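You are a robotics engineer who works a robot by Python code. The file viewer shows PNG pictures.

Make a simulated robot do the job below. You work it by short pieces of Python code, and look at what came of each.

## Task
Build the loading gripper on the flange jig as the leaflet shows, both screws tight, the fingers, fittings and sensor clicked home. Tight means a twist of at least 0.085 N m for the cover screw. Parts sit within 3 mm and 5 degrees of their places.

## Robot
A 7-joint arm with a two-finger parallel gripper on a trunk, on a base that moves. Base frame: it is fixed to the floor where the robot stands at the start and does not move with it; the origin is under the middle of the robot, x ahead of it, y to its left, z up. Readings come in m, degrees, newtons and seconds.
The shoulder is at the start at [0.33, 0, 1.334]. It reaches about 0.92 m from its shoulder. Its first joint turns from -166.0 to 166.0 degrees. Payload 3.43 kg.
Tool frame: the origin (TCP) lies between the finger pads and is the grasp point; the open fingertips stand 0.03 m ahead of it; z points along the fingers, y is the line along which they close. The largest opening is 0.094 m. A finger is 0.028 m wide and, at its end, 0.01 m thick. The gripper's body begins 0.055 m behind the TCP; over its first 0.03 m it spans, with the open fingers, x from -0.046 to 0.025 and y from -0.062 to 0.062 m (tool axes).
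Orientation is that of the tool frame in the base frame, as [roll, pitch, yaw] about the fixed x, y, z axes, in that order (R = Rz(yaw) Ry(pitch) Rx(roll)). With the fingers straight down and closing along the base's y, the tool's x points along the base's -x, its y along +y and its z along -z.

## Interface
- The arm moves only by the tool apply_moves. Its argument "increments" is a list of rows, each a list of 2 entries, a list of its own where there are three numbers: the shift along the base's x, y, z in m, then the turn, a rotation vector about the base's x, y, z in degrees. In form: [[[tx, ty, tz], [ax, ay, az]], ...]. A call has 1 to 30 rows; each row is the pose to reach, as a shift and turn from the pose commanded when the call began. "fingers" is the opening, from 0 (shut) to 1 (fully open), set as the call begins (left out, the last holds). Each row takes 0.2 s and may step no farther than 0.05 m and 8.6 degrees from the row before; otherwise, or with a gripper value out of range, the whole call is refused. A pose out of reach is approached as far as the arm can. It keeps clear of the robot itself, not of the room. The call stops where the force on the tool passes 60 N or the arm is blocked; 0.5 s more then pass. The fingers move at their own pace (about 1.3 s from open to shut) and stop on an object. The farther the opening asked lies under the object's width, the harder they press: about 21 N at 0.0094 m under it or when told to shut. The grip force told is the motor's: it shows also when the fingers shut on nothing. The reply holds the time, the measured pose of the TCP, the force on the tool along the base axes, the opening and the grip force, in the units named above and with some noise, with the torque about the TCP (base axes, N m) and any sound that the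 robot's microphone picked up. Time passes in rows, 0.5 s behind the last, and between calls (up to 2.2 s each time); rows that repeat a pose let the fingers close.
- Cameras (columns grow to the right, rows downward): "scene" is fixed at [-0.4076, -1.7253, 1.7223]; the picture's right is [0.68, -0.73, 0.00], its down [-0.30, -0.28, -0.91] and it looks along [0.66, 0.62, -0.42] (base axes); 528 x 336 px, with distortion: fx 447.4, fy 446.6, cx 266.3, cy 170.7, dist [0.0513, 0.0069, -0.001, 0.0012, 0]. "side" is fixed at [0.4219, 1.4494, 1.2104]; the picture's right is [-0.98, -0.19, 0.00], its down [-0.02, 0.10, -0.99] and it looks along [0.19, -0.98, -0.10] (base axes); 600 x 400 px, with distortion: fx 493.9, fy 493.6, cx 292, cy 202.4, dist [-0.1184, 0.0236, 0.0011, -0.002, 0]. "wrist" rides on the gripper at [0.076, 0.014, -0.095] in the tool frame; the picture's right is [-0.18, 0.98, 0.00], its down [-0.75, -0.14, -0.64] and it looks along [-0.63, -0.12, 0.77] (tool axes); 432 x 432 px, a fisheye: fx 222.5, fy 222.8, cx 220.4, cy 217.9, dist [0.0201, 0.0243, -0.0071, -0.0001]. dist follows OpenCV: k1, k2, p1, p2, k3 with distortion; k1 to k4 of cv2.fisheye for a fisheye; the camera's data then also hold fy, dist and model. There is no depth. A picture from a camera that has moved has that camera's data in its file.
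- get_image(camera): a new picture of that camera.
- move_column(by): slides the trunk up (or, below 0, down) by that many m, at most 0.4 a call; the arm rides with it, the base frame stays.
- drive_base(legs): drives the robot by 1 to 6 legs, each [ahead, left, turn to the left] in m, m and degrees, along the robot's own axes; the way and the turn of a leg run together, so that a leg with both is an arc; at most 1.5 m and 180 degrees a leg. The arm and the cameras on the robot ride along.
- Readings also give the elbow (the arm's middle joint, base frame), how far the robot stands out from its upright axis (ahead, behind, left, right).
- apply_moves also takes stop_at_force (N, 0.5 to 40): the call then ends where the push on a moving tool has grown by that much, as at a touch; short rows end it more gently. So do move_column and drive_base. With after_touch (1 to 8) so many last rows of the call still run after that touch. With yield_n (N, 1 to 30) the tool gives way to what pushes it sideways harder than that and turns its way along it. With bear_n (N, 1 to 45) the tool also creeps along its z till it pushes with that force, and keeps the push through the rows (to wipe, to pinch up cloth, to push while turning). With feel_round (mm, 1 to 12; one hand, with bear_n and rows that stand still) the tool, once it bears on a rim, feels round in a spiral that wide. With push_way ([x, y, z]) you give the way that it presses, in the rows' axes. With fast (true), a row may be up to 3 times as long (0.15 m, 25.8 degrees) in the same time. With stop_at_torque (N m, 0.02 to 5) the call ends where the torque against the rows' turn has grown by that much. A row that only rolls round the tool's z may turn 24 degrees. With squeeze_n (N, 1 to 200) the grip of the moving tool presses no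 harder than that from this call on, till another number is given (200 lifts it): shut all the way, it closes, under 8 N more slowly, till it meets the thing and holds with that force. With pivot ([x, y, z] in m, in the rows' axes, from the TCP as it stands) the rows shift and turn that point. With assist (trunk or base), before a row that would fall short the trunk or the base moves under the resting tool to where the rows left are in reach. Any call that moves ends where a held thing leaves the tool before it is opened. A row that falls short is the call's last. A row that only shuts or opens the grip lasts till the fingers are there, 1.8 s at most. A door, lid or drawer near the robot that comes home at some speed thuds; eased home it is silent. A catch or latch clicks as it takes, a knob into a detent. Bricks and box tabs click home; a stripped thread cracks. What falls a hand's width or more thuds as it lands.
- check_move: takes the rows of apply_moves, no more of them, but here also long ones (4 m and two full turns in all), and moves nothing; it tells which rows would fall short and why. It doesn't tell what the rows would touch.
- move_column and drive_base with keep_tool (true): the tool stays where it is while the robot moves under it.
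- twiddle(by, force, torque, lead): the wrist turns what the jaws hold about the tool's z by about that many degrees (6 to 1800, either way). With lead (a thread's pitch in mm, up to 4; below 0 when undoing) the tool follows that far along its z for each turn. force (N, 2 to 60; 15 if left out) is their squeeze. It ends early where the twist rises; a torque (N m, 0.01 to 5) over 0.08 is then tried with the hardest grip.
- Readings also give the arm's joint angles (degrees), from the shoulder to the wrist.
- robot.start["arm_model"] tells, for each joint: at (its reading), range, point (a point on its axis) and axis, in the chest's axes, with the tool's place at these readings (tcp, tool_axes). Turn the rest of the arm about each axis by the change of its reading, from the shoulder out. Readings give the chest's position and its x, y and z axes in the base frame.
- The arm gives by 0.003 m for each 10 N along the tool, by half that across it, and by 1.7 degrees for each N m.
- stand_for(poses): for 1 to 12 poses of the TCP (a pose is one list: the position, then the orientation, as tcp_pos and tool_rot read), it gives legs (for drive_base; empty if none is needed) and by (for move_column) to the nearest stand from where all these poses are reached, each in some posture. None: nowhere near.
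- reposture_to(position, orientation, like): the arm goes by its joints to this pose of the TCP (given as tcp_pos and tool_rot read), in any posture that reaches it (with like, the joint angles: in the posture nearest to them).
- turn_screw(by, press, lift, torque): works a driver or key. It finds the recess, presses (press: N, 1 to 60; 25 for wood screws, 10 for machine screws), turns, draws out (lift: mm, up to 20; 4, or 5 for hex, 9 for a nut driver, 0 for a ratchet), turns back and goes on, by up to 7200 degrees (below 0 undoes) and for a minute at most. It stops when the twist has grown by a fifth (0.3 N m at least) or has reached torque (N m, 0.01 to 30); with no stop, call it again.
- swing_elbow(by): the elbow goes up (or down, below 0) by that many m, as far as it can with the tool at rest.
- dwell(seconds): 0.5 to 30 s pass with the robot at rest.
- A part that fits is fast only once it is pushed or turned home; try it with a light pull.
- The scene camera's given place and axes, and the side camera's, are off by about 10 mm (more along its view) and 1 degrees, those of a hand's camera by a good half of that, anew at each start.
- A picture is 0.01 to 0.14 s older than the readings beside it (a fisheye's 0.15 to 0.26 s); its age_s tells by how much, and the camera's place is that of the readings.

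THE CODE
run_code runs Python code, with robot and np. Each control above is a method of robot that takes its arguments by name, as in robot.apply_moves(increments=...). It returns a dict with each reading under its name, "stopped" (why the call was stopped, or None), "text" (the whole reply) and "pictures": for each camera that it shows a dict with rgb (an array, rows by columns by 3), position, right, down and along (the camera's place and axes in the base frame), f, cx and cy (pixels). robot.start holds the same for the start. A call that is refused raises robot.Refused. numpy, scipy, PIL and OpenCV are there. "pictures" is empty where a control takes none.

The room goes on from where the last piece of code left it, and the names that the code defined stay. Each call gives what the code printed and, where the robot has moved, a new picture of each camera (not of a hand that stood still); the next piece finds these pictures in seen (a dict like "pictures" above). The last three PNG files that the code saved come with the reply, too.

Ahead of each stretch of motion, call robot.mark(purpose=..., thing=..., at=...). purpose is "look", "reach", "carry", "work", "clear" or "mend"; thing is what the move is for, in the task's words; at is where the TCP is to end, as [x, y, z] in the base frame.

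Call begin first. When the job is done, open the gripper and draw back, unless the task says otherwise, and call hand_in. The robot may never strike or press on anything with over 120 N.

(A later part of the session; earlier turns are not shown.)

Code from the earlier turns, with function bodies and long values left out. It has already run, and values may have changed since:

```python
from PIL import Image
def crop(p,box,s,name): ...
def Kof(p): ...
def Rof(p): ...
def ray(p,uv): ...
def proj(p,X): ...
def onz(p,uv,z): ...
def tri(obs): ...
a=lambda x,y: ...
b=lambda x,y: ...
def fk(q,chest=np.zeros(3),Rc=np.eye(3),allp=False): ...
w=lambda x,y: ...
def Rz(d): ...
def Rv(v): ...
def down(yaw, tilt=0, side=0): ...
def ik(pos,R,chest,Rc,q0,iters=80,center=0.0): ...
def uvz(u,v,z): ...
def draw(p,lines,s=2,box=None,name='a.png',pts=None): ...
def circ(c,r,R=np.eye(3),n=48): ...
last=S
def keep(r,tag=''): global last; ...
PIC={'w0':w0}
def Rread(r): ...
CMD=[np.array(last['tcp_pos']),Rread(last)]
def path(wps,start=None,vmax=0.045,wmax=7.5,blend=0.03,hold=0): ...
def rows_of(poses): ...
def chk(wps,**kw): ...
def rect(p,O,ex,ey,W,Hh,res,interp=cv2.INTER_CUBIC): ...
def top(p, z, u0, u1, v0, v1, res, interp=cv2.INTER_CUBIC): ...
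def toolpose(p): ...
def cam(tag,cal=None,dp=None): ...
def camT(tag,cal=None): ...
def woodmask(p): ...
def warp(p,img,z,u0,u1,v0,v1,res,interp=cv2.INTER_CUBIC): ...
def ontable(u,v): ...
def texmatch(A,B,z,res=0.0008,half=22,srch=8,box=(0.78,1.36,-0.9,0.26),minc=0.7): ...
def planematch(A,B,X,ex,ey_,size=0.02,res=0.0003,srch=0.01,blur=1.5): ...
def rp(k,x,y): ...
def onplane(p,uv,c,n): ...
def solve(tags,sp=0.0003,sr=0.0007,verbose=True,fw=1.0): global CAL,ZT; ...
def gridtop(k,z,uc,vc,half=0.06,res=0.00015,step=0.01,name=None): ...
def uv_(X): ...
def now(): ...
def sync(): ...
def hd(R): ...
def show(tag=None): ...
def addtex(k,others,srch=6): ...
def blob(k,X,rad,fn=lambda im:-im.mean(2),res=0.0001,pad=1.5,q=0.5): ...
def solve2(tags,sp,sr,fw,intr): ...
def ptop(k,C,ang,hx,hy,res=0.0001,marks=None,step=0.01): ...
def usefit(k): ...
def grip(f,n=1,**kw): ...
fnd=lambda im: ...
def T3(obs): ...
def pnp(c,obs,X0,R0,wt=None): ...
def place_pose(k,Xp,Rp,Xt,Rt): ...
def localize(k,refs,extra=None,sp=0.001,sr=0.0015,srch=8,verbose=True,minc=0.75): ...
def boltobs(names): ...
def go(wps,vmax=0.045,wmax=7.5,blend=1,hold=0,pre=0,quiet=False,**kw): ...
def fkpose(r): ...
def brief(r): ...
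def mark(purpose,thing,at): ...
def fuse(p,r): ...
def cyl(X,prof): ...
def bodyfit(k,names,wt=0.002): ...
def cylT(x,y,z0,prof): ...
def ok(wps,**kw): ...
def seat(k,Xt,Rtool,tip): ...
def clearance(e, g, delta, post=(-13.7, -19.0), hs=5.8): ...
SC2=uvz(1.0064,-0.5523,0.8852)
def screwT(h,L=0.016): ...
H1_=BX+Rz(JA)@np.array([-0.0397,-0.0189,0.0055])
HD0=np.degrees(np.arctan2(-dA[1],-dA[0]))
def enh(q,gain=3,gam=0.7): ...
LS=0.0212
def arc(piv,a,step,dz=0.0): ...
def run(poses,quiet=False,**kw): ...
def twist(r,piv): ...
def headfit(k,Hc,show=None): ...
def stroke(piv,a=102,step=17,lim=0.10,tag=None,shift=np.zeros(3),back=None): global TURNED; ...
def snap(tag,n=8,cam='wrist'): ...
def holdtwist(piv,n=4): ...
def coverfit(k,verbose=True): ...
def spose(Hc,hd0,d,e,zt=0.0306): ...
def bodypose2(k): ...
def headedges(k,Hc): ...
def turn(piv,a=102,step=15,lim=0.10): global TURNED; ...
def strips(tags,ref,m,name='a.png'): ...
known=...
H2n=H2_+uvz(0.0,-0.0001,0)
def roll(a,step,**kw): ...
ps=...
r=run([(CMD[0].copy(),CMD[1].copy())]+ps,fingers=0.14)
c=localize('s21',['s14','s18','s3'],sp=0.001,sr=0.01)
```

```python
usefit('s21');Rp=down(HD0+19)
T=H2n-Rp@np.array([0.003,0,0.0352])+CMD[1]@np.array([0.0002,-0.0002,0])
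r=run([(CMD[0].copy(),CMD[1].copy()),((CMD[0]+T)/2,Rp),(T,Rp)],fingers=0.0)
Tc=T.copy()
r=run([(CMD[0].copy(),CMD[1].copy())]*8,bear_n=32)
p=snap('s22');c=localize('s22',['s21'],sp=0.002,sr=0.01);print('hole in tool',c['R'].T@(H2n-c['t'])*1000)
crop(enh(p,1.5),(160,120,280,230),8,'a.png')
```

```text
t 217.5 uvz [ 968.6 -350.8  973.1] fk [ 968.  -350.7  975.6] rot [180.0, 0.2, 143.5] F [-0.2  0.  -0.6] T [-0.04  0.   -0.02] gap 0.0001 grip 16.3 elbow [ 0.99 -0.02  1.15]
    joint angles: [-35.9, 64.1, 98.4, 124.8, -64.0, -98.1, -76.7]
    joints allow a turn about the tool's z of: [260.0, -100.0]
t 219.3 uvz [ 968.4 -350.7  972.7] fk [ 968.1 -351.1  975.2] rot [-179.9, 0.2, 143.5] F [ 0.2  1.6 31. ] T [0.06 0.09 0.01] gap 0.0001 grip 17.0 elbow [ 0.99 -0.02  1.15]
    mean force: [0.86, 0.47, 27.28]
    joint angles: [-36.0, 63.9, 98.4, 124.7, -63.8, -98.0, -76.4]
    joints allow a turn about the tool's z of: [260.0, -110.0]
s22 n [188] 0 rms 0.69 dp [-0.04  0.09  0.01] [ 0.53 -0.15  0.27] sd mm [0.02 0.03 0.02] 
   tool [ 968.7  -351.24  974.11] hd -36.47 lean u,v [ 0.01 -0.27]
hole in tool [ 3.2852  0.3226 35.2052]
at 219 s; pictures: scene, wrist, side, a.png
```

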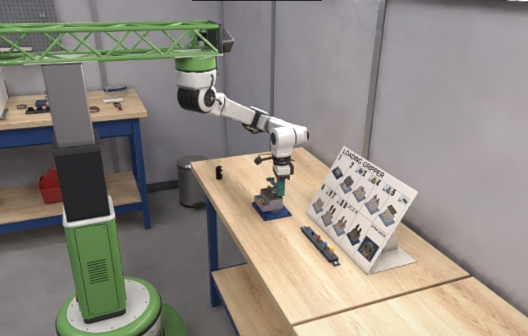

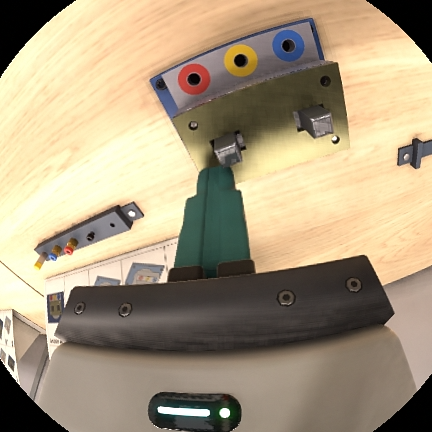

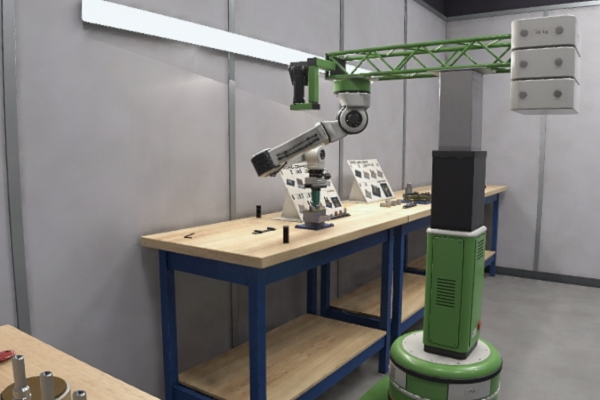

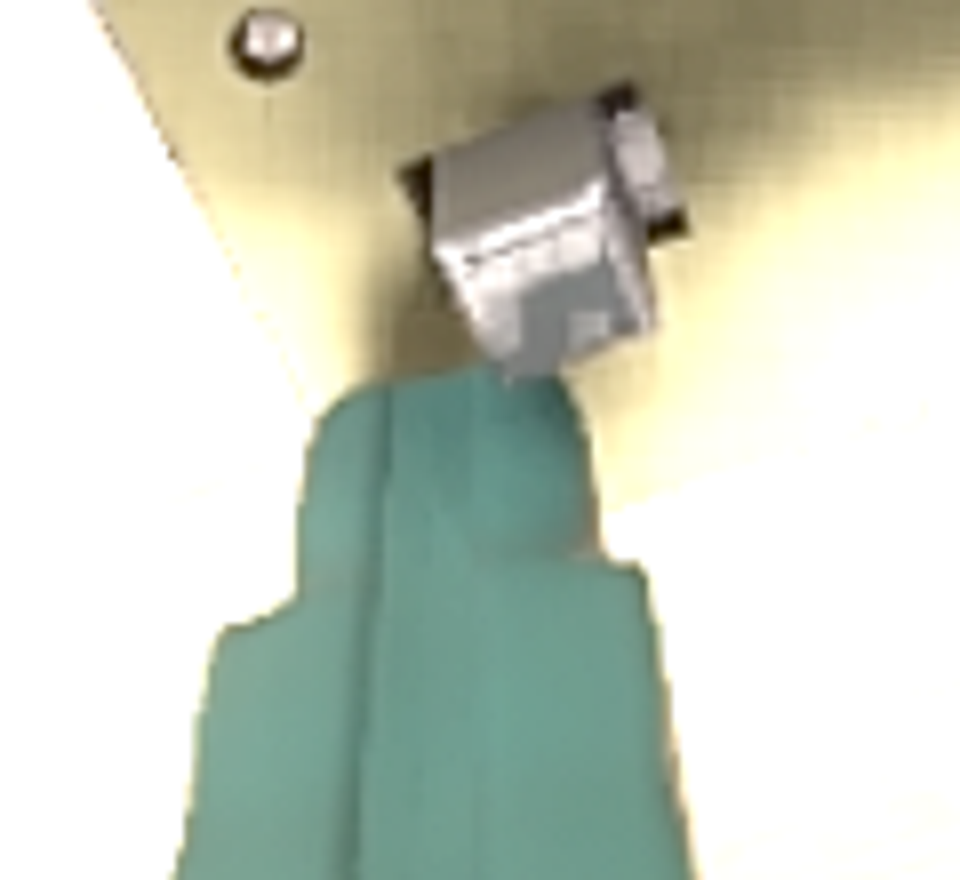

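```python
PV=np.array([0.0033,0.0002,0.03])
def ptwist(a,step,lim,N=32):
    h0=hd(fkpose(last)[1]);CMD[1]=down(hd(CMD[1]))
    r=run(arc(PV,a,step),quiet=True,bear_n=N,stop_at_torque=lim)
    print('t',r['time_s'],'turned',round(hd(fkpose(r)[1])-h0,1),'heading',round(hd(fkpose(r)[1]),1),'Tz',r['ft_torque'][2],'twist',round(twist(r,PV),3),'F',np.round(uv_(r['force']),1),'z',r['tcp_pos'][2],[l for l in r['text'].split('\n') if not l.startswith(known)]);return r
r=ptwist(-24,4,0.12)
```

```text
t 221.9 turned -23.5 heading -60.0 Tz 0.06 twist 0.061 F [ 1.8 -1.  33.2] z 0.9742 []
at 222 s; pictures: scene, wrist, side
```

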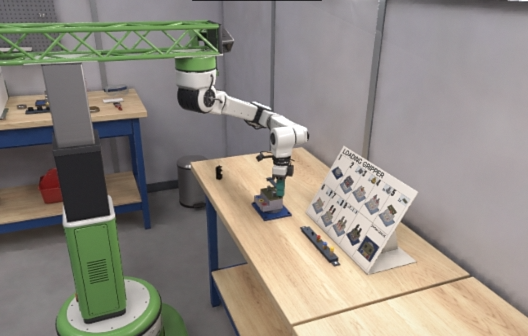

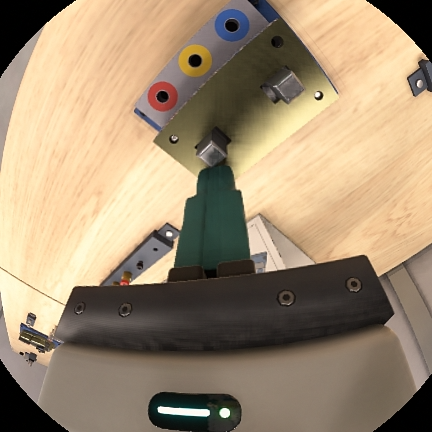

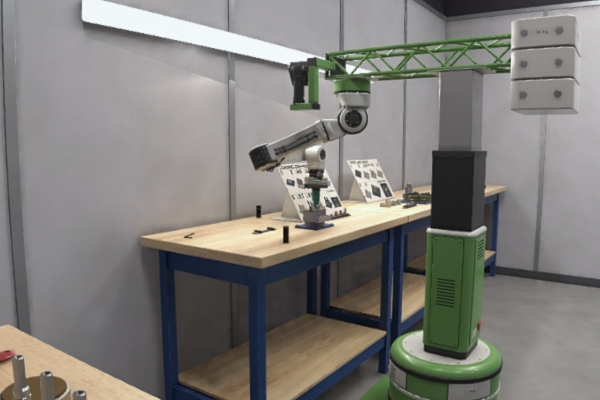

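```python
b0=holdtwist(PV,4)
r=run([(CMD[0].copy(),CMD[1].copy())]*4,bear_n=44,quiet=True);print(twist(r,PV),r['force'])
r=ptwist(-24,6,0.08,44)
holdtwist(PV,3)
```

```text
twist [ 0.022 -0.028  0.054  0.012] mean 0.015 F [ 0.3  0.7 33.6] gap 0.0001
-0.016789454960193736 [1.0, 0.2, 44.5]
t 225.7 turned -0.8 heading -61.4 Tz 0.01 twist 0.007 F [-0.6 -0.8  0.4] z 0.9744 ['stopped in row 2: the torque grew by the amount asked; the commanded pose is now the measured one']
twist [0.01  0.029 0.021] mean 0.02 F [0.4 0.1 1. ] gap 0.0001
at 227 s; pictures: scene, wrist, side
```

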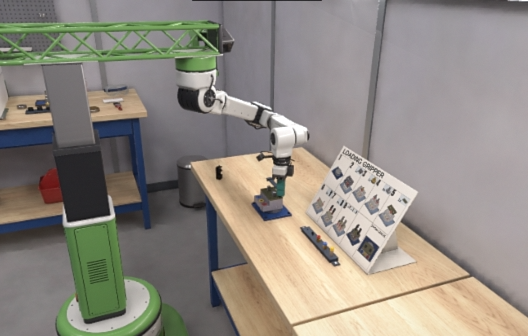

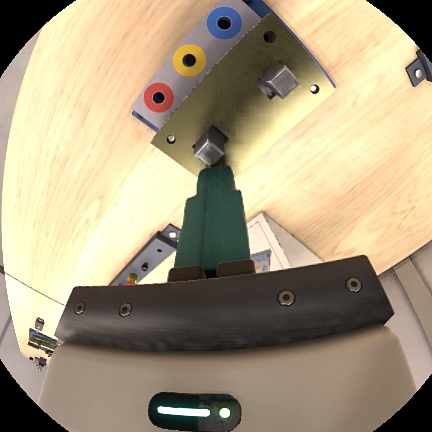

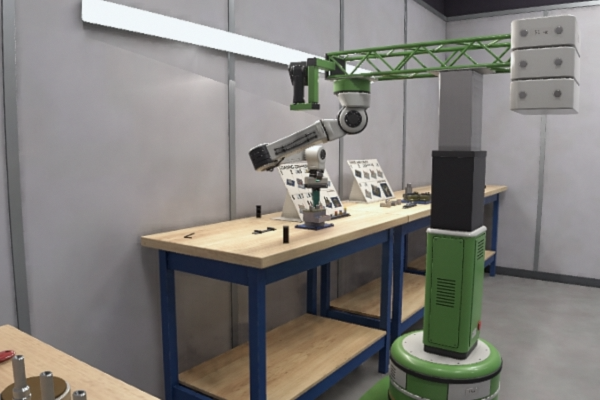

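```python
p=snap('s23');c=localize('s23',['s20','s21','s22'],sp=0.002,sr=0.01);print('hole in tool',c['R'].T@(H2n-c['t'])*1000)
usefit('s23')
ps=[spose(H2n,HD0,d,3.2e-3,zt) for d,zt in ((-5,0.0366),(2,0.037),(10,0.037),(17,0.0366),(21,0.0355))]
r=run(ps,quiet=True)
r=run([(CMD[0].copy(),CMD[1].copy())]*7,bear_n=44,quiet=True);print(twist(r,PV),r['force'])
r=ptwist(-30,5,0.11,44)
```

```text
s23 n [244, 119, 124] 0 rms 0.52 dp [-0.02  0.1  -0.01] [-0.11  0.17 -0.38] sd mm [0.02 0.02 0.01] 
   tool [ 969.09 -353.15  974.11] hd -61.38 lean u,v [ 0.37 -0.16]
hole in tool [ 4.7009  0.0123 35.1747]
0.044687384233028274 [1.0, 1.0, 41.8]
t 231.0 turned -1.0 heading -35.6 Tz 0.02 twist 0.016 F [ 0.9 -1.3  2.6] z 0.9729 ['stopped in row 2: the torque grew by the amount asked; the commanded pose is now the measured one']
at 231 s; pictures: scene, wrist, side
```

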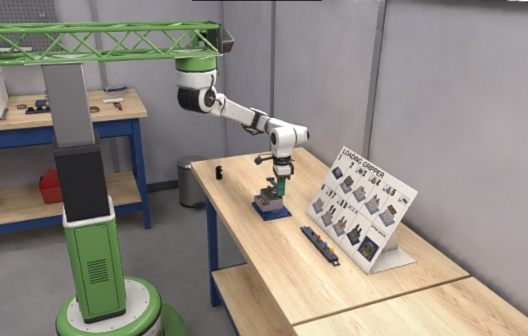

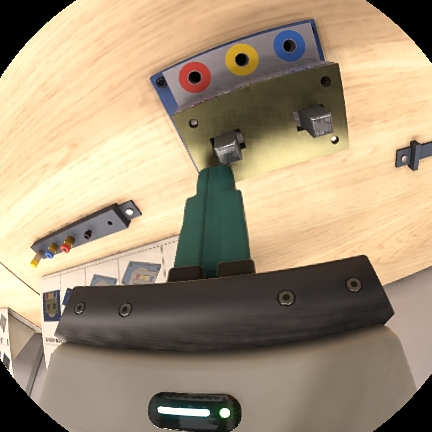

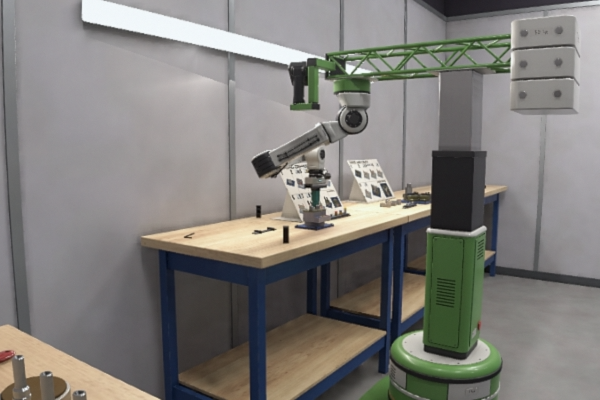

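```python
r=run([(CMD[0].copy(),CMD[1].copy())]*6,bear_n=42,quiet=True);print(r['force'])
r=ptwist(-28,7,0.22,42)
P_=CMD[0].copy()
mark('clear','first cover screw',P_+[0,0,0.02])
r=run([(P_+[0,0,z],CMD[1].copy()) for z in (0.008,0.02,0.034)])
p=snap('s24');c=localize('s24',['s20','s21','s22'],sp=0.002,sr=0.01)
crop(enh(p,1.5),(130,30,350,200),6,'a.png')
```

```text
[1.3, -0.4, 40.2]
t 234.3 turned -27.3 heading -63.0 Tz 0.11 twist 0.113 F [ 2.4 -0.6 42.7] z 0.9736 []
t 235.3 uvz [ 968.9 -353.4  993.6] fk [ 968.2 -353.5  993.8] rot [179.9, 0.1, 116.5] F [-0.4 -0.2  1.6] T [ 0.    0.   -0.01] gap 0.0001 grip 15.7 elbow [ 1.01 -0.02  1.18]
    joint angles: [-34.1, 68.6, 97.9, 125.8, -67.8, -96.3, -52.7]
    joints allow a turn about the tool's z of: [230.0, -130.0]
s24 n [247, 122, 127] 0 rms 0.49 dp [-0.07  0.11 -0.03] [ 0.09  0.25 -0.72] sd mm [0.02 0.02 0.01] 
   tool [ 968.34 -353.27  993.01] hd -63.49 lean u,v [ 0.21 -0.15]
at 235 s; pictures: scene, wrist, side, a.png
```

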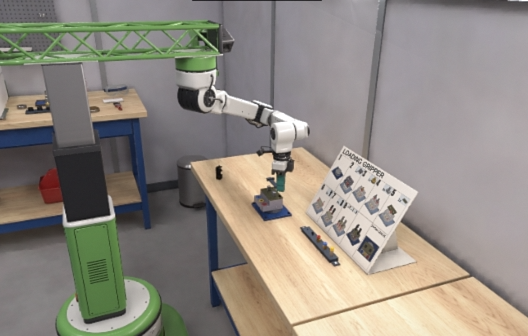

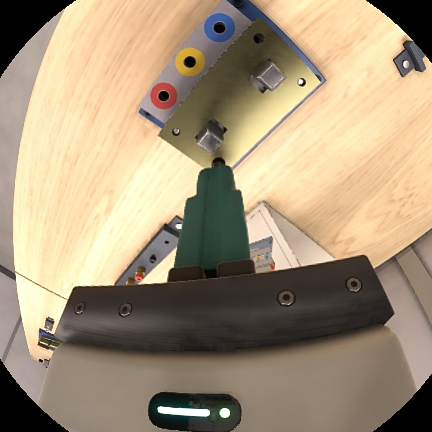

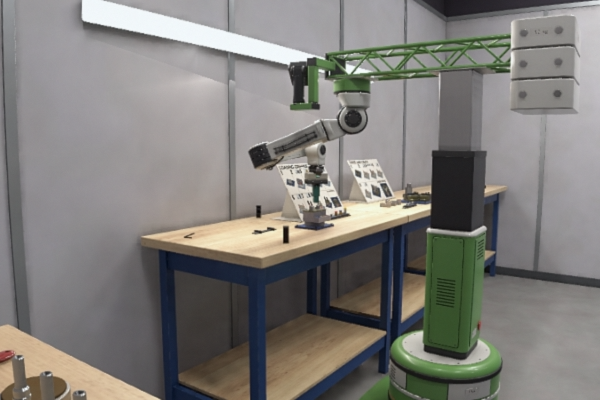

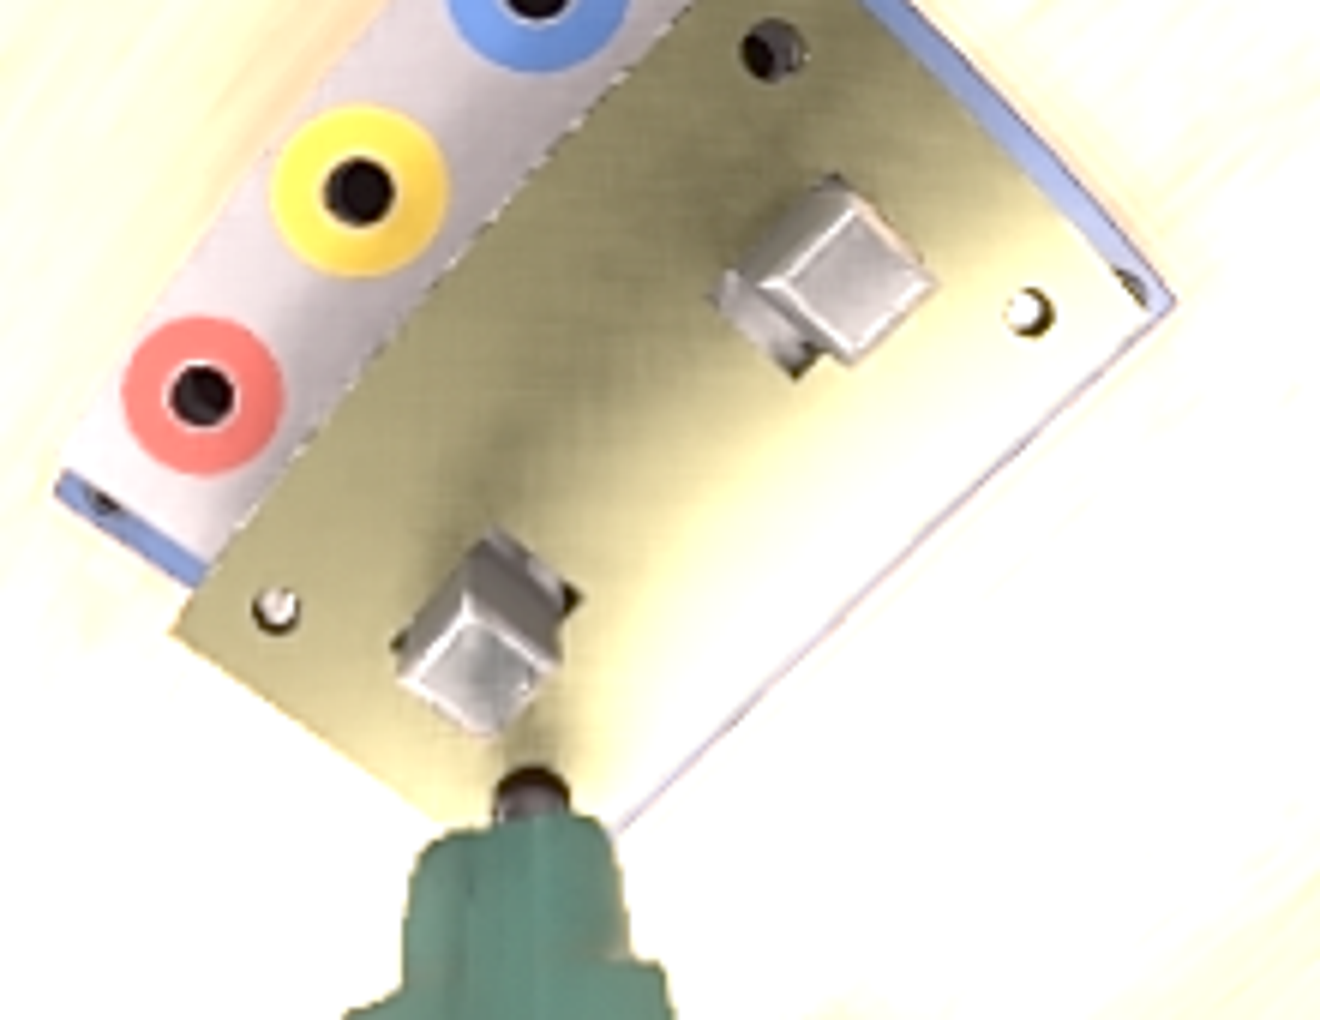

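```python
usefit('s24')
E2=-0.0088
Rp=down(-24.5);T=SC2-Rp@np.array([E2,0,0.05])
wps=[(CMD[0]+uvz(0.005,-0.04,0.006),down(-58)),(T+uvz(0,0.02,0.025),down(-29)),(T,Rp,0.02)]
if ok(wps):
    mark('reach','second cover screw',SC2-Rp@np.array([E2,0,0.0224]))
    r=go(wps,fingers=0.26)
    p=snap('t1');c=localize('t1',['s1','j1','p6'],sp=0.0007,sr=0.002)
    im=np.hstack([ptop(enh(cam('t1'),1.3),SC2+[0,0,dz],-114.5,0.012,0.012,0.00004,marks=[(0,0,0.0044)],step=0.005) for dz in (0,)]+[ptop(enh(cam('s1'),1.3),SC2,-114.5,0.012,0.012,0.00004,marks=[(0,0,0.0044)],step=0.005)])
    Image.fromarray(im).save('a.png')
```

```text
t 237.3 uvz [1000.1 -552.3  934.9] fk [ 998.2 -553.1  936.1] rot [179.8, -0.2, 155.4] F [ 0.2 -0.4 -0.3] T [0.01 0.   0.  ] gap 0.0243 grip 0.1 elbow [ 1.03 -0.22  1.13]
    joint angles: [-0.3, 59.6, 85.5, 91.9, -59.8, -95.0, -88.7]
    joints allow a turn about the tool's z of: [270.0, -100.0]
t1 n [38, 24, 5] 0 rms 0.84 dp [-0.1   0.34  0.06] [0.98 1.47 0.46] sd mm [0.07 0.15 0.19] 
   tool [ 999.37 -550.85  935.82] hd -24.52 lean u,v [-0.43 -0.06]
at 237 s; pictures: scene, wrist, side, a.png
```

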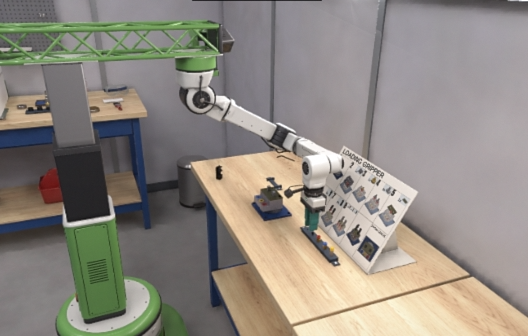

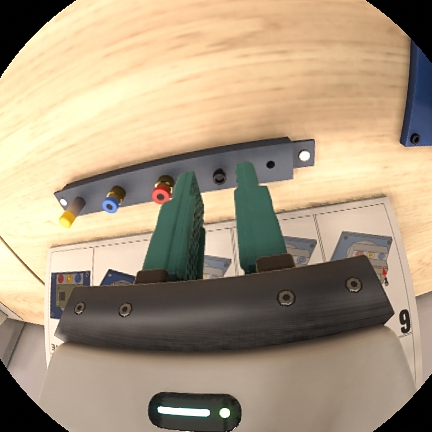

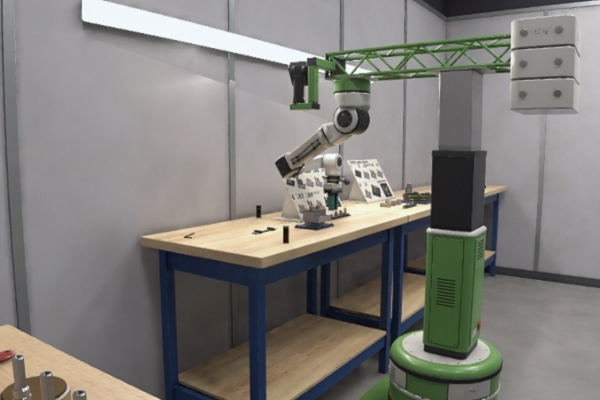

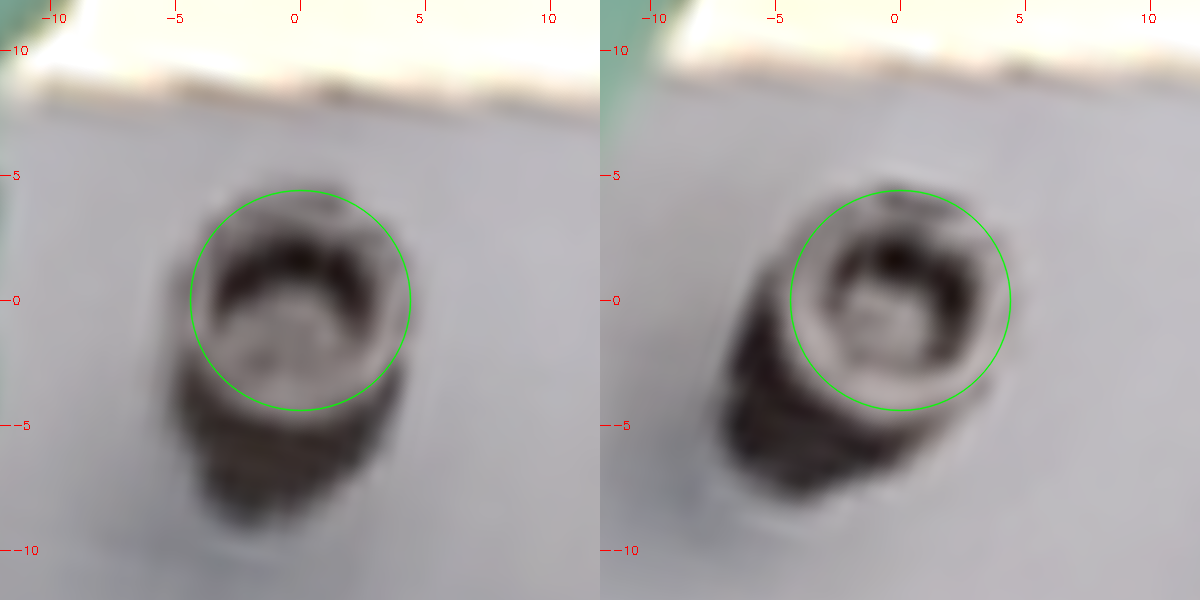

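```python
SC2=SC2+uvz(-0.0002,0.0002,0)
usefit('t1');Rp=down(-24.5)
G=SC2-Rp@np.array([E2,0,0.0222])
r=go([(G+[0,0,0.012],Rp,0.014),(G,Rp,0.008)],quiet=True)
r=grip(0.0)
p=snap('t2');c=localize('t2',['t1','s2'],sp=0.0007,sr=0.002)
hT=c['R'].T@(SC2-c['t']);print('head top in tool',hT*1000);hT[1]=0.0
i1=draw(enh(camT('t2'),2.5),screwT(hT),14,(190,160,245,225),None)
X,an=bodypose2('s16_3');print(uv_(X),an)
H1n=H1_+uvz(0.0005,0.0,0)
usefit('t2')
Ri=down(HD0+45);T=H1n-Ri@(hT+[0,0,0.029])
wps=[(CMD[0]+[0,0,0.028],CMD[1],0.015),(uvz(0.97,-0.47,0.99),down(-21)),(uvz(0.92,-0.33,1.012),down(-13)),(T+uvz(0,-0.008,0.012),down(HD0+45)),(T,Ri,0.015)]
if 0.008<r['finger_gap']<0.0095 and ok(wps):
    mark('carry','second cover screw',H1n-Ri@(hT+[0,0,0.010]))
    r=go(wps)
    p=snap('t3',24);c=localize('t3',['p6','s3','ja1'],sp=0.0007,sr=0.002)
    print('hole in tool',c['R'].T@(H1n-c['t'])*1000)
    i2=draw(enh(camT('t3'),2.5),screwT(hT)+[(circ(H1n,0.0032)-c['t'])@c['R']],14,(190,160,245,225),None)
    Image.fromarray(np.hstack([i1,i2])).save('a.png')
```

```text
t 239.4 uvz [ 994.6 -550.9  907.8] fk [ 995.7 -553.   908.4] rot [-180.0, 0.3, 155.4] F [0.4 0.4 0. ] T [-0.02  0.01  0.01] gap 0.0087 grip 20.8 elbow [ 1.02 -0.22  1.12]
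    mean force: [0.24, -0.12, 0.07]
    joint angles: [-0.6, 57.3, 87.1, 90.5, -57.0, -92.6, -87.8]
    joints allow a turn about the tool's z of: [270.0, -110.0]
t2 n [47, 36] 0 rms 0.74 dp [-0.04  0.06 -0.11] [ 0.93  0.57 -0.58] sd mm [0.05 0.08 0.09] 
   tool [ 995.94 -551.17  907.29] hd -24.72 lean u,v [ 0.26 -0.11]
head top in tool [-10.1594  -0.8426  22.1371]
[ 0.9466 -0.31    0.9334] -115.0451060069082
t 242.3 uvz [ 917.8 -273.9  989.1] fk [ 919.9 -274.9  989.4] rot [179.8, 0.1, 169.5] F [0.3 0.7 0.5] T [-0.03  0.03 -0.03] gap 0.0087 grip 21.1 elbow [0.96 0.05 1.2 ]
    joint angles: [-48.4, 73.0, 106.7, 139.0, -66.4, -92.6, -106.3]
    joints allow a turn about the tool's z of: [310.0, -80.0]
t3 n [95, 71, 124] 0 rms 0.55 dp [ 0.01  0.08 -0.52] [-1.12  0.37  0.63] sd mm [0.04 0.04 0.02] 
   tool [ 917.87 -274.82  989.88] hd -11.0 lean u,v [0.   0.25]
hole in tool [-11.4867   1.2705  51.0005]
at 242 s; pictures: scene, wrist, side, a.png
```

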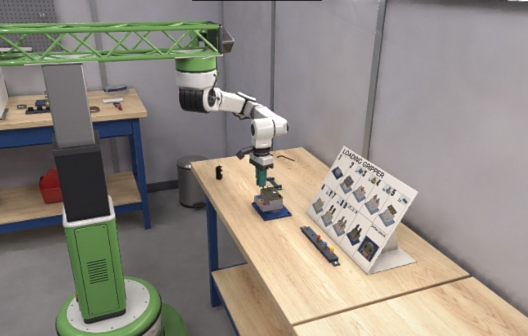

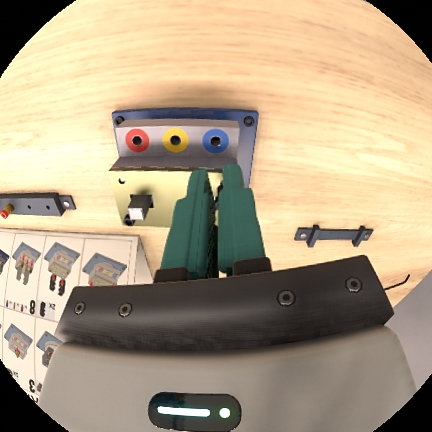

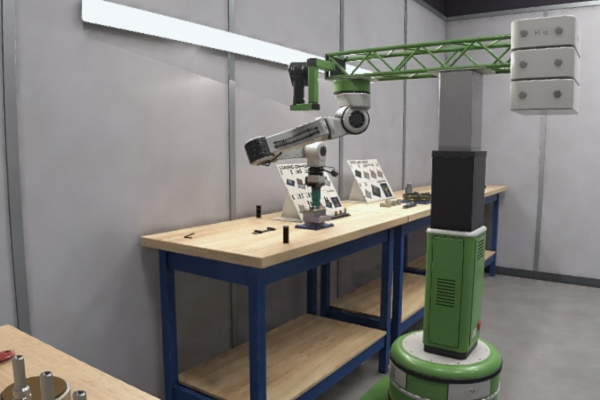

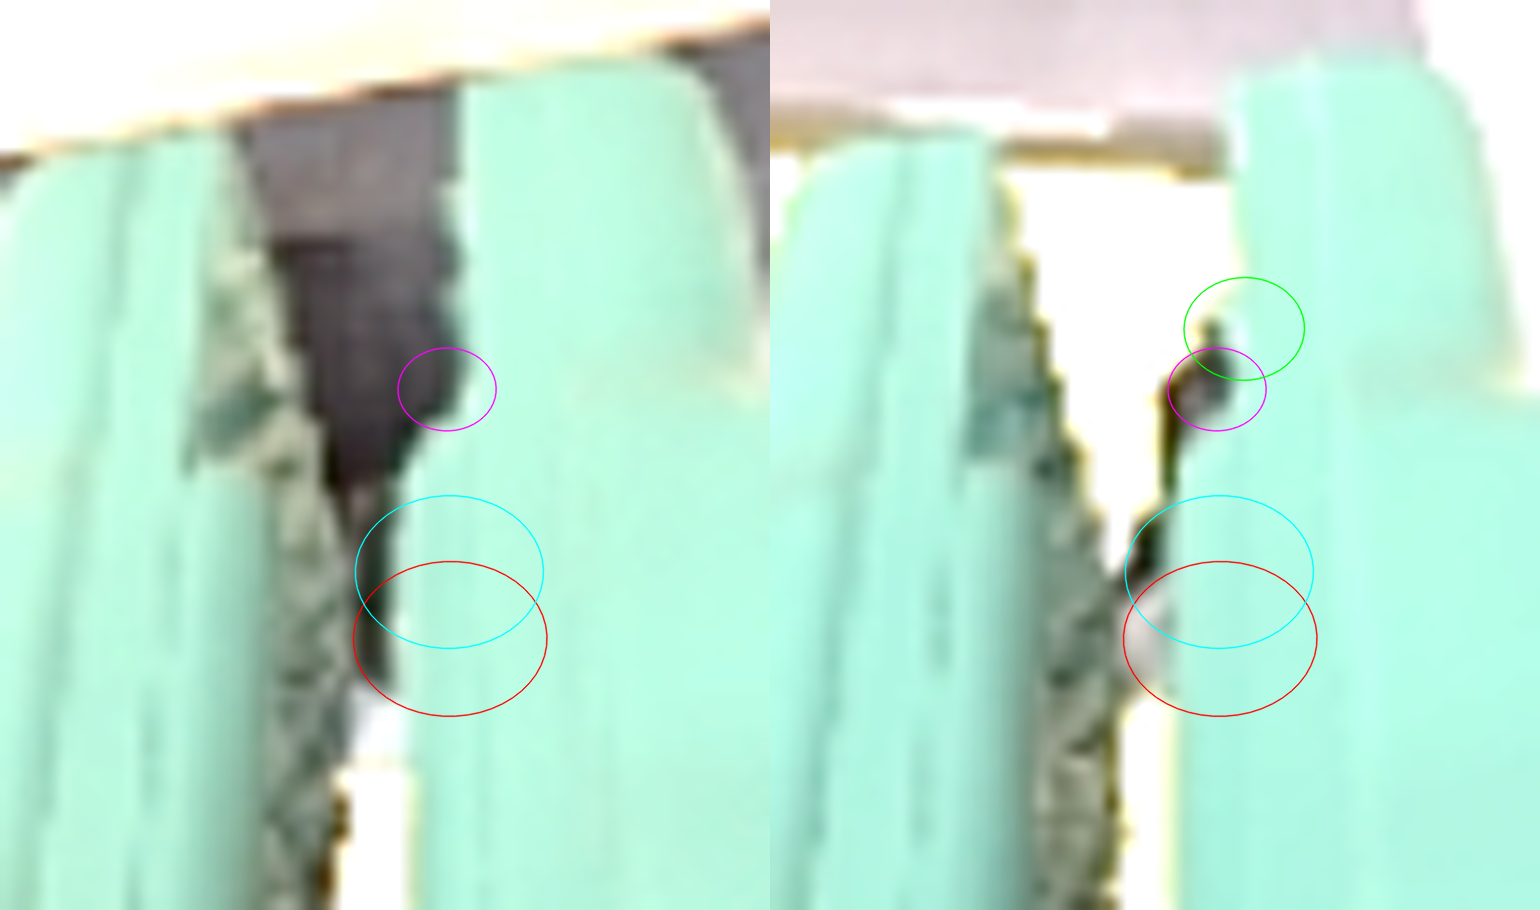

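```python
X,an=bodypose2('t3');Hb=X+Rz(an)@np.array([-0.0397,-0.0189,0.0055]);print(uv_(X)*1000,an,uv_(Hb)*1000,uv_(H1n)*1000)
# in s3/s16 the port-based estimate lay 0.4 mm short and 0.4 mm left of the cover's hole
X3,an3=bodypose2('s24');print('s24',uv_(X3+Rz(an3)@np.array([-0.0397,-0.0189,0.0055]))*1000,uv_(blob('s24',H1n,0.0032,fnd)[1])*1000,'s3',uv_(blob('s3',H1n,0.0032,fnd)[1])*1000)
H1n=(H1n+Hb)/2
c=cam('t3');Ri=c['R'];hT=np.array([-0.0102,-0.0001,0.0221])
T=seat('t3',H1n,Ri,hT+[0,0,LS])
r=go([(T+[0,0,0.004],Ri,0.002),(T-[0,0,0.0135],Ri,0.003)],stop_at_force=4)
p=snap('t4');c=localize('t4',['t3'],sp=0.0007,sr=0.002)
print('hole in tool',c['R'].T@(H1n-c['t'])*1000)
```

```text
[ 946.2649 -309.9892  933.4   ] -115.08396725822641 [ 927.7705 -270.0987  938.9   ] [ 928.7429 -270.6853  938.9   ]
s24 [ 928.4322 -270.3896  938.9   ] [ 928.6365 -270.6853  938.9   ] s3 [ 927.9813 -270.2157  938.9   ]
shift mm [ 0.45  1.96 -7.69] turn [0. 0. 0.]
t 244.8 uvz [ 918.6 -272.3  970.5] fk [ 920.2 -273.4  970.8] rot [179.8, 0.1, 169.5] F [ 0.3 -0.9  1. ] T [ 0.02 -0.    0.  ] gap 0.0087 grip 21.1 elbow [0.95 0.05 1.18]
    joint angles: [-49.4, 71.8, 109.6, 137.7, -63.5, -91.2, -104.9]
    joints allow a turn about the tool's z of: [310.0, -80.0]
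    stopped in row 10: the force on the tool changed by as much as was asked; the commanded pose now lies on the row's line, as far along as the tool got
t4 n [197] 0 rms 0.41 dp [-0.03  0.11 -0.01] [-0.84  0.65  0.32] sd mm [0.02 0.04 0.02] 
   tool [ 918.44 -272.57  970.84] hd -10.48 lean u,v [-0.03  0.19]
hole in tool [-10.0403  -0.3738  31.9428]
at 245 s; pictures: scene, wrist, side
```

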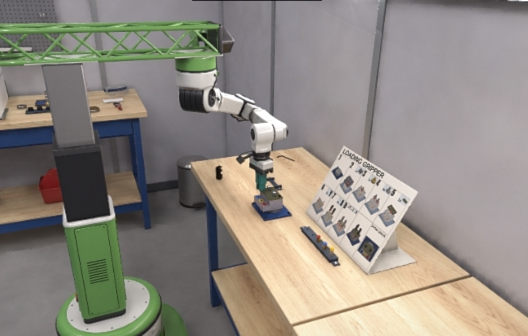

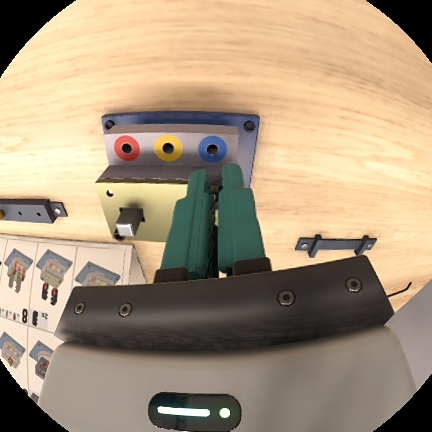

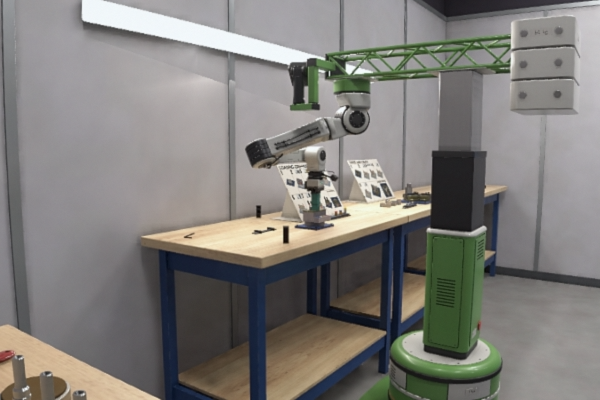

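```python
print([(d,round(clearance(9.5,14.5,d,post=(-13.2,-19.0)),1)) for d in (-64,-60,-56,45,48,52)])
usefit('t4');CMD[1]=down(hd(CMD[1]))
PIV=np.array([-0.0100,-0.0002,0.027])
mark('work','second cover screw',CMD[0])
r=run(arc(PIV,-105,12,dz=-0.0006),quiet=True,fast=True,stop_at_torque=0.12);TURNED=105
print(r['stopped'],np.round(uv_(r['force']),1),twist(r,PIV))
p=snap('t5');c=localize('t5',['jb3','c6','ja4'],sp=0.001,sr=0.01);print('hole in tool',c['R'].T@(H1n-c['t'])*1000)
if not r['stopped']:
    r=stroke(PIV,a=108,tag='t6');c=localize('t6',['t3'],sp=0.001,sr=0.01);print('hole in tool',c['R'].T@(H1n-c['t'])*1000)
    crop(enh(PIC['t6'],1.5),(180,160,255,225),12,'a.png')
```

```text
[(-64, np.float64(1.9)), (-60, np.float64(3.1)), (-56, np.float64(4.0)), (45, np.float64(4.2)), (48, np.float64(3.4)), (52, np.float64(2.4))]
None [1.1 1.7 0.8] -4.071347488390255e-05
t5 n [109, 85, 63] 0 rms 0.45 dp [0.07 0.12 2.63] [-0.14 -0.29 -0.01] sd mm [0.03 0.03 0.01] 
   tool [ 928.06 -260.72  970.3 ] hd -113.21 lean u,v [-0.25  0.07]
hole in tool [-9.7118  0.1127 31.3873]
t 252.1 open F [-0.8  0.5  0. ] | turned 108 sum 213 F [-0.8  1.2  1.3] Tz -0.01 twist -0.002 gap 0.0089 z 969.2 None []
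t6 n [200] 0 rms 0.49 dp [ 0.04  0.05 -0.61] [1.42 1.48 1.6 ] sd mm [0.02 0.04 0.03] 
   tool [ 918.87 -272.28  971.31] hd -7.96 lean u,v [-0.14  0.18]
hole in tool [-9.5856 -0.9771 32.3926]
at 252 s; pictures: scene, wrist, side, a.png
```

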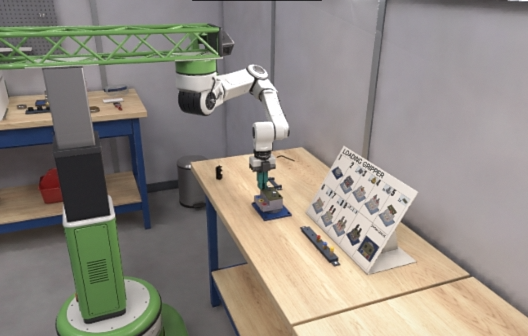

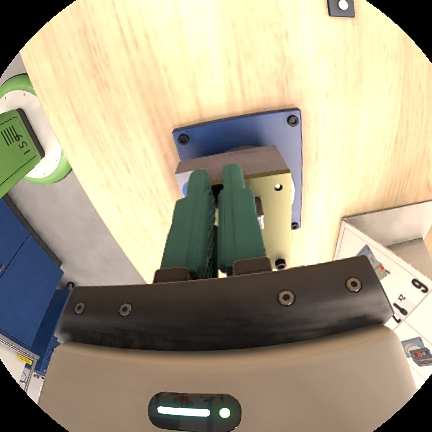

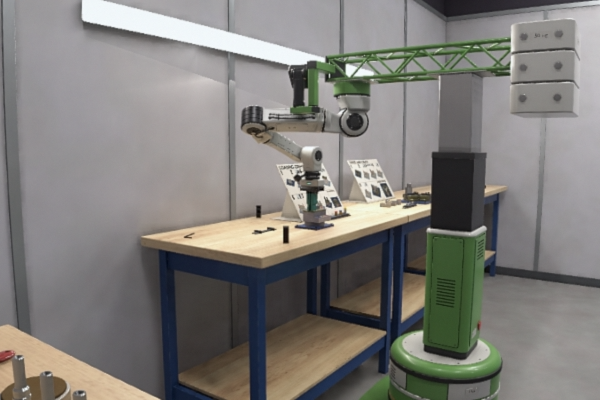

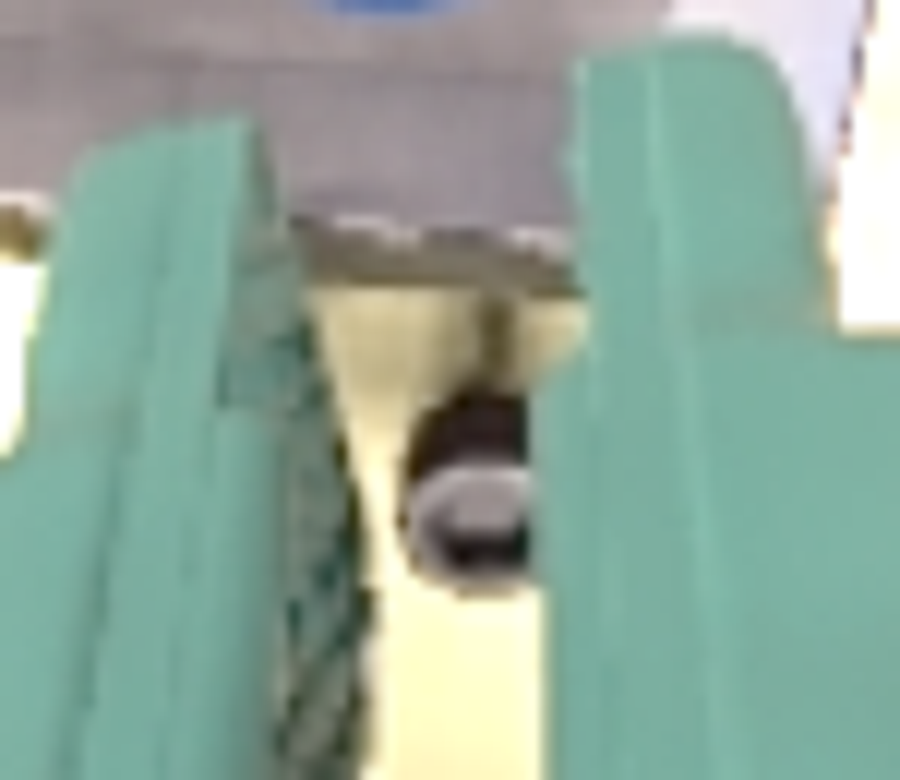

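```python
tags=['t6']
for i in range(10):
    tg='t7_%d'%i if i in (4,9) else None
    if tg: tags.append(tg)
    r=stroke(PIV,a=108,tag=tg,shift=uvz(0,-0.0002,-0.0004) if i in (0,5) else np.zeros(3))
    if r['stopped'] or not 0.0075<r['finger_gap']<0.0096: break
strips([k for k in tags if k in PIC],['t3'],-1)
```

```text
t 257.2 open F [-0.8 -0.4  0.3] | turned 108 sum 322 F [-0.1  2.1  0.2] Tz 0.0 twist 0.001 gap 0.0089 z 970.1 None []
t 262.0 open F [-0.1 -0.4 -0.5] | turned 108 sum 430 F [ 0.3 -1.  -0.2] Tz -0.02 twist -0.024 gap 0.0092 z 969.7 None []
t 267.1 open F [-0.1  0.4 -0.4] | turned 109 sum 539 F [-3.   2.6  0.9] Tz -0.06 twist -0.029 gap 0.0088 z 968.9 None []
t 272.1 open F [-0.   0.3 -0.2] | turned 108 sum 647 F [-0.1  1.7 -0.4] Tz -0.02 twist -0.018 gap 0.0087 z 970.2 None []
t 277.4 open F [ 0.3 -0.4  0.3] | turned 108 sum 755 F [0.3 0.9 0.6] Tz 0.01 twist 0.007 gap 0.0086 z 970.2 None []
t 282.4 open F [ 0.5 -0.1  0.3] | turned 108 sum 863 F [1.8 1.5 0.4] Tz 0.0 twist -0.017 gap 0.009 z 968.1 None []
t 287.3 open F [ 0.5 -0.9  0.7] | turned 108 sum 971 F [-0.8  0.1 -0.6] Tz 0.01 twist 0.018 gap 0.009 z 968.9 None []
t 292.5 open F [ 1.1 -0.2 -0.3] | turned 108 sum 1079 F [-1.   0.4  1.2] Tz -0.05 twist -0.04 gap 0.0087 z 969.7 None []
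t 297.4 open F [-0.8 -0.2  0.4] | turned 108 sum 1187 F [ 0.3  1.8 -0.1] Tz 0.02 twist 0.018 gap 0.0084 z 969.4 None []
t 302.5 open F [-0.4 -0.6  0. ] | turned 108 sum 1296 F [ 0.4 -0.5 -0.1] Tz 0.02 twist 0.016 gap 0.0088 z 968.9 None []
t6 [ 946.07 -310.04] -114.6 hole in tool [-8.6 -0.6 32.4]
t7_4 [ 946.33 -310.16] -114.89 hole in tool [-9.5 -0.1 31.8]
t7_9 [ 946.31 -310.18] -114.83 hole in tool [-8.7  0.1 30.7]
at 302 s; pictures: scene, wrist, side, a.png
```

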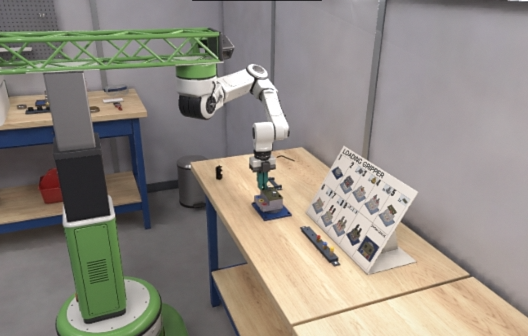

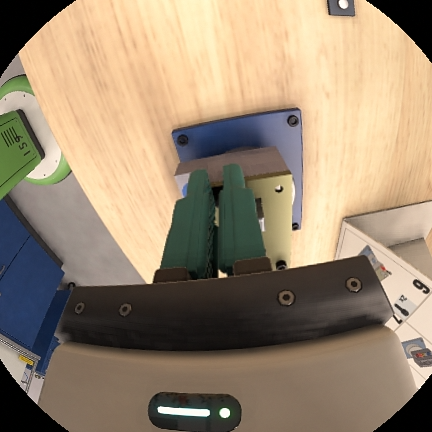

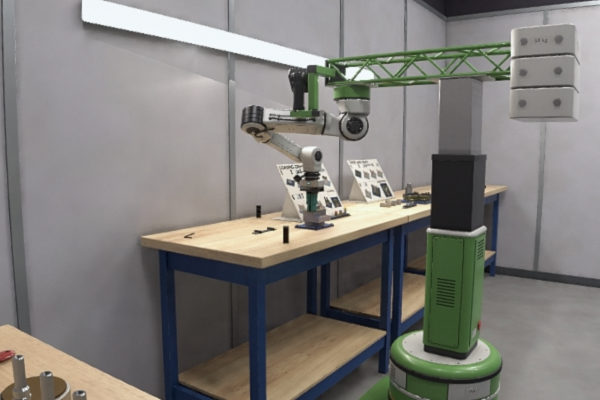

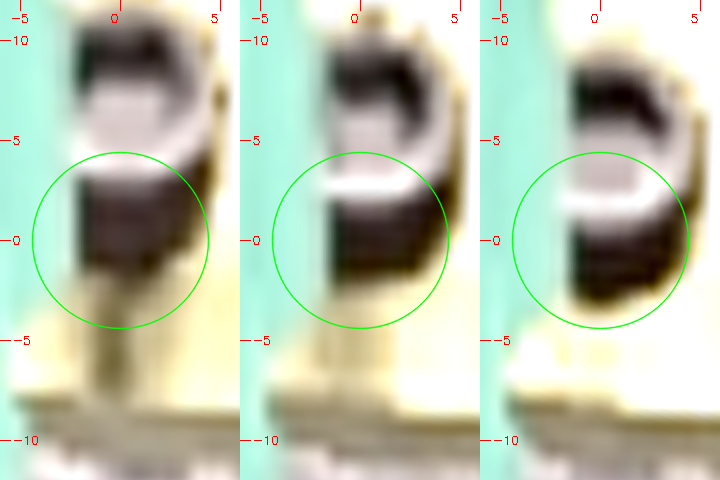

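```python
tags=[]
for i in range(5):
    tags.append('t8_%d'%i)
    r=stroke(PIV,a=108,tag=tags[-1],step=15,lim=0.06)
    if r['stopped'] or not 0.0075<r['finger_gap']<0.0096: break
strips(['t7_9']+tags,['t3'],-1)
```

```text
t 307.8 open F [ 0.4 -0.6  0.1] | turned 108 sum 1404 F [-1.3  1.6  0. ] Tz 0.01 twist 0.023 gap 0.009 z 969.5 None []
t 312.8 open F [-0.2  0.1  0.7] | turned 56 sum 1460 F [-0.5  0.3  1.2] Tz -0.04 twist -0.04 gap 0.0085 z 969.3 stopped in row 6: the torque grew by the amount asked; the commanded pose is now the measured one []
t7_9 [ 946.31 -310.18] -114.83 hole in tool [-8.7  0.1 30.7]
t8_0 [ 946.32 -310.1 ] -114.89 hole in tool [-9.  -1.3 30.6]
t8_1 [ 946.04 -310.19] -114.64 hole in tool [-8.3 -1.  31.4]
at 313 s; pictures: scene, wrist, side, a.png
```

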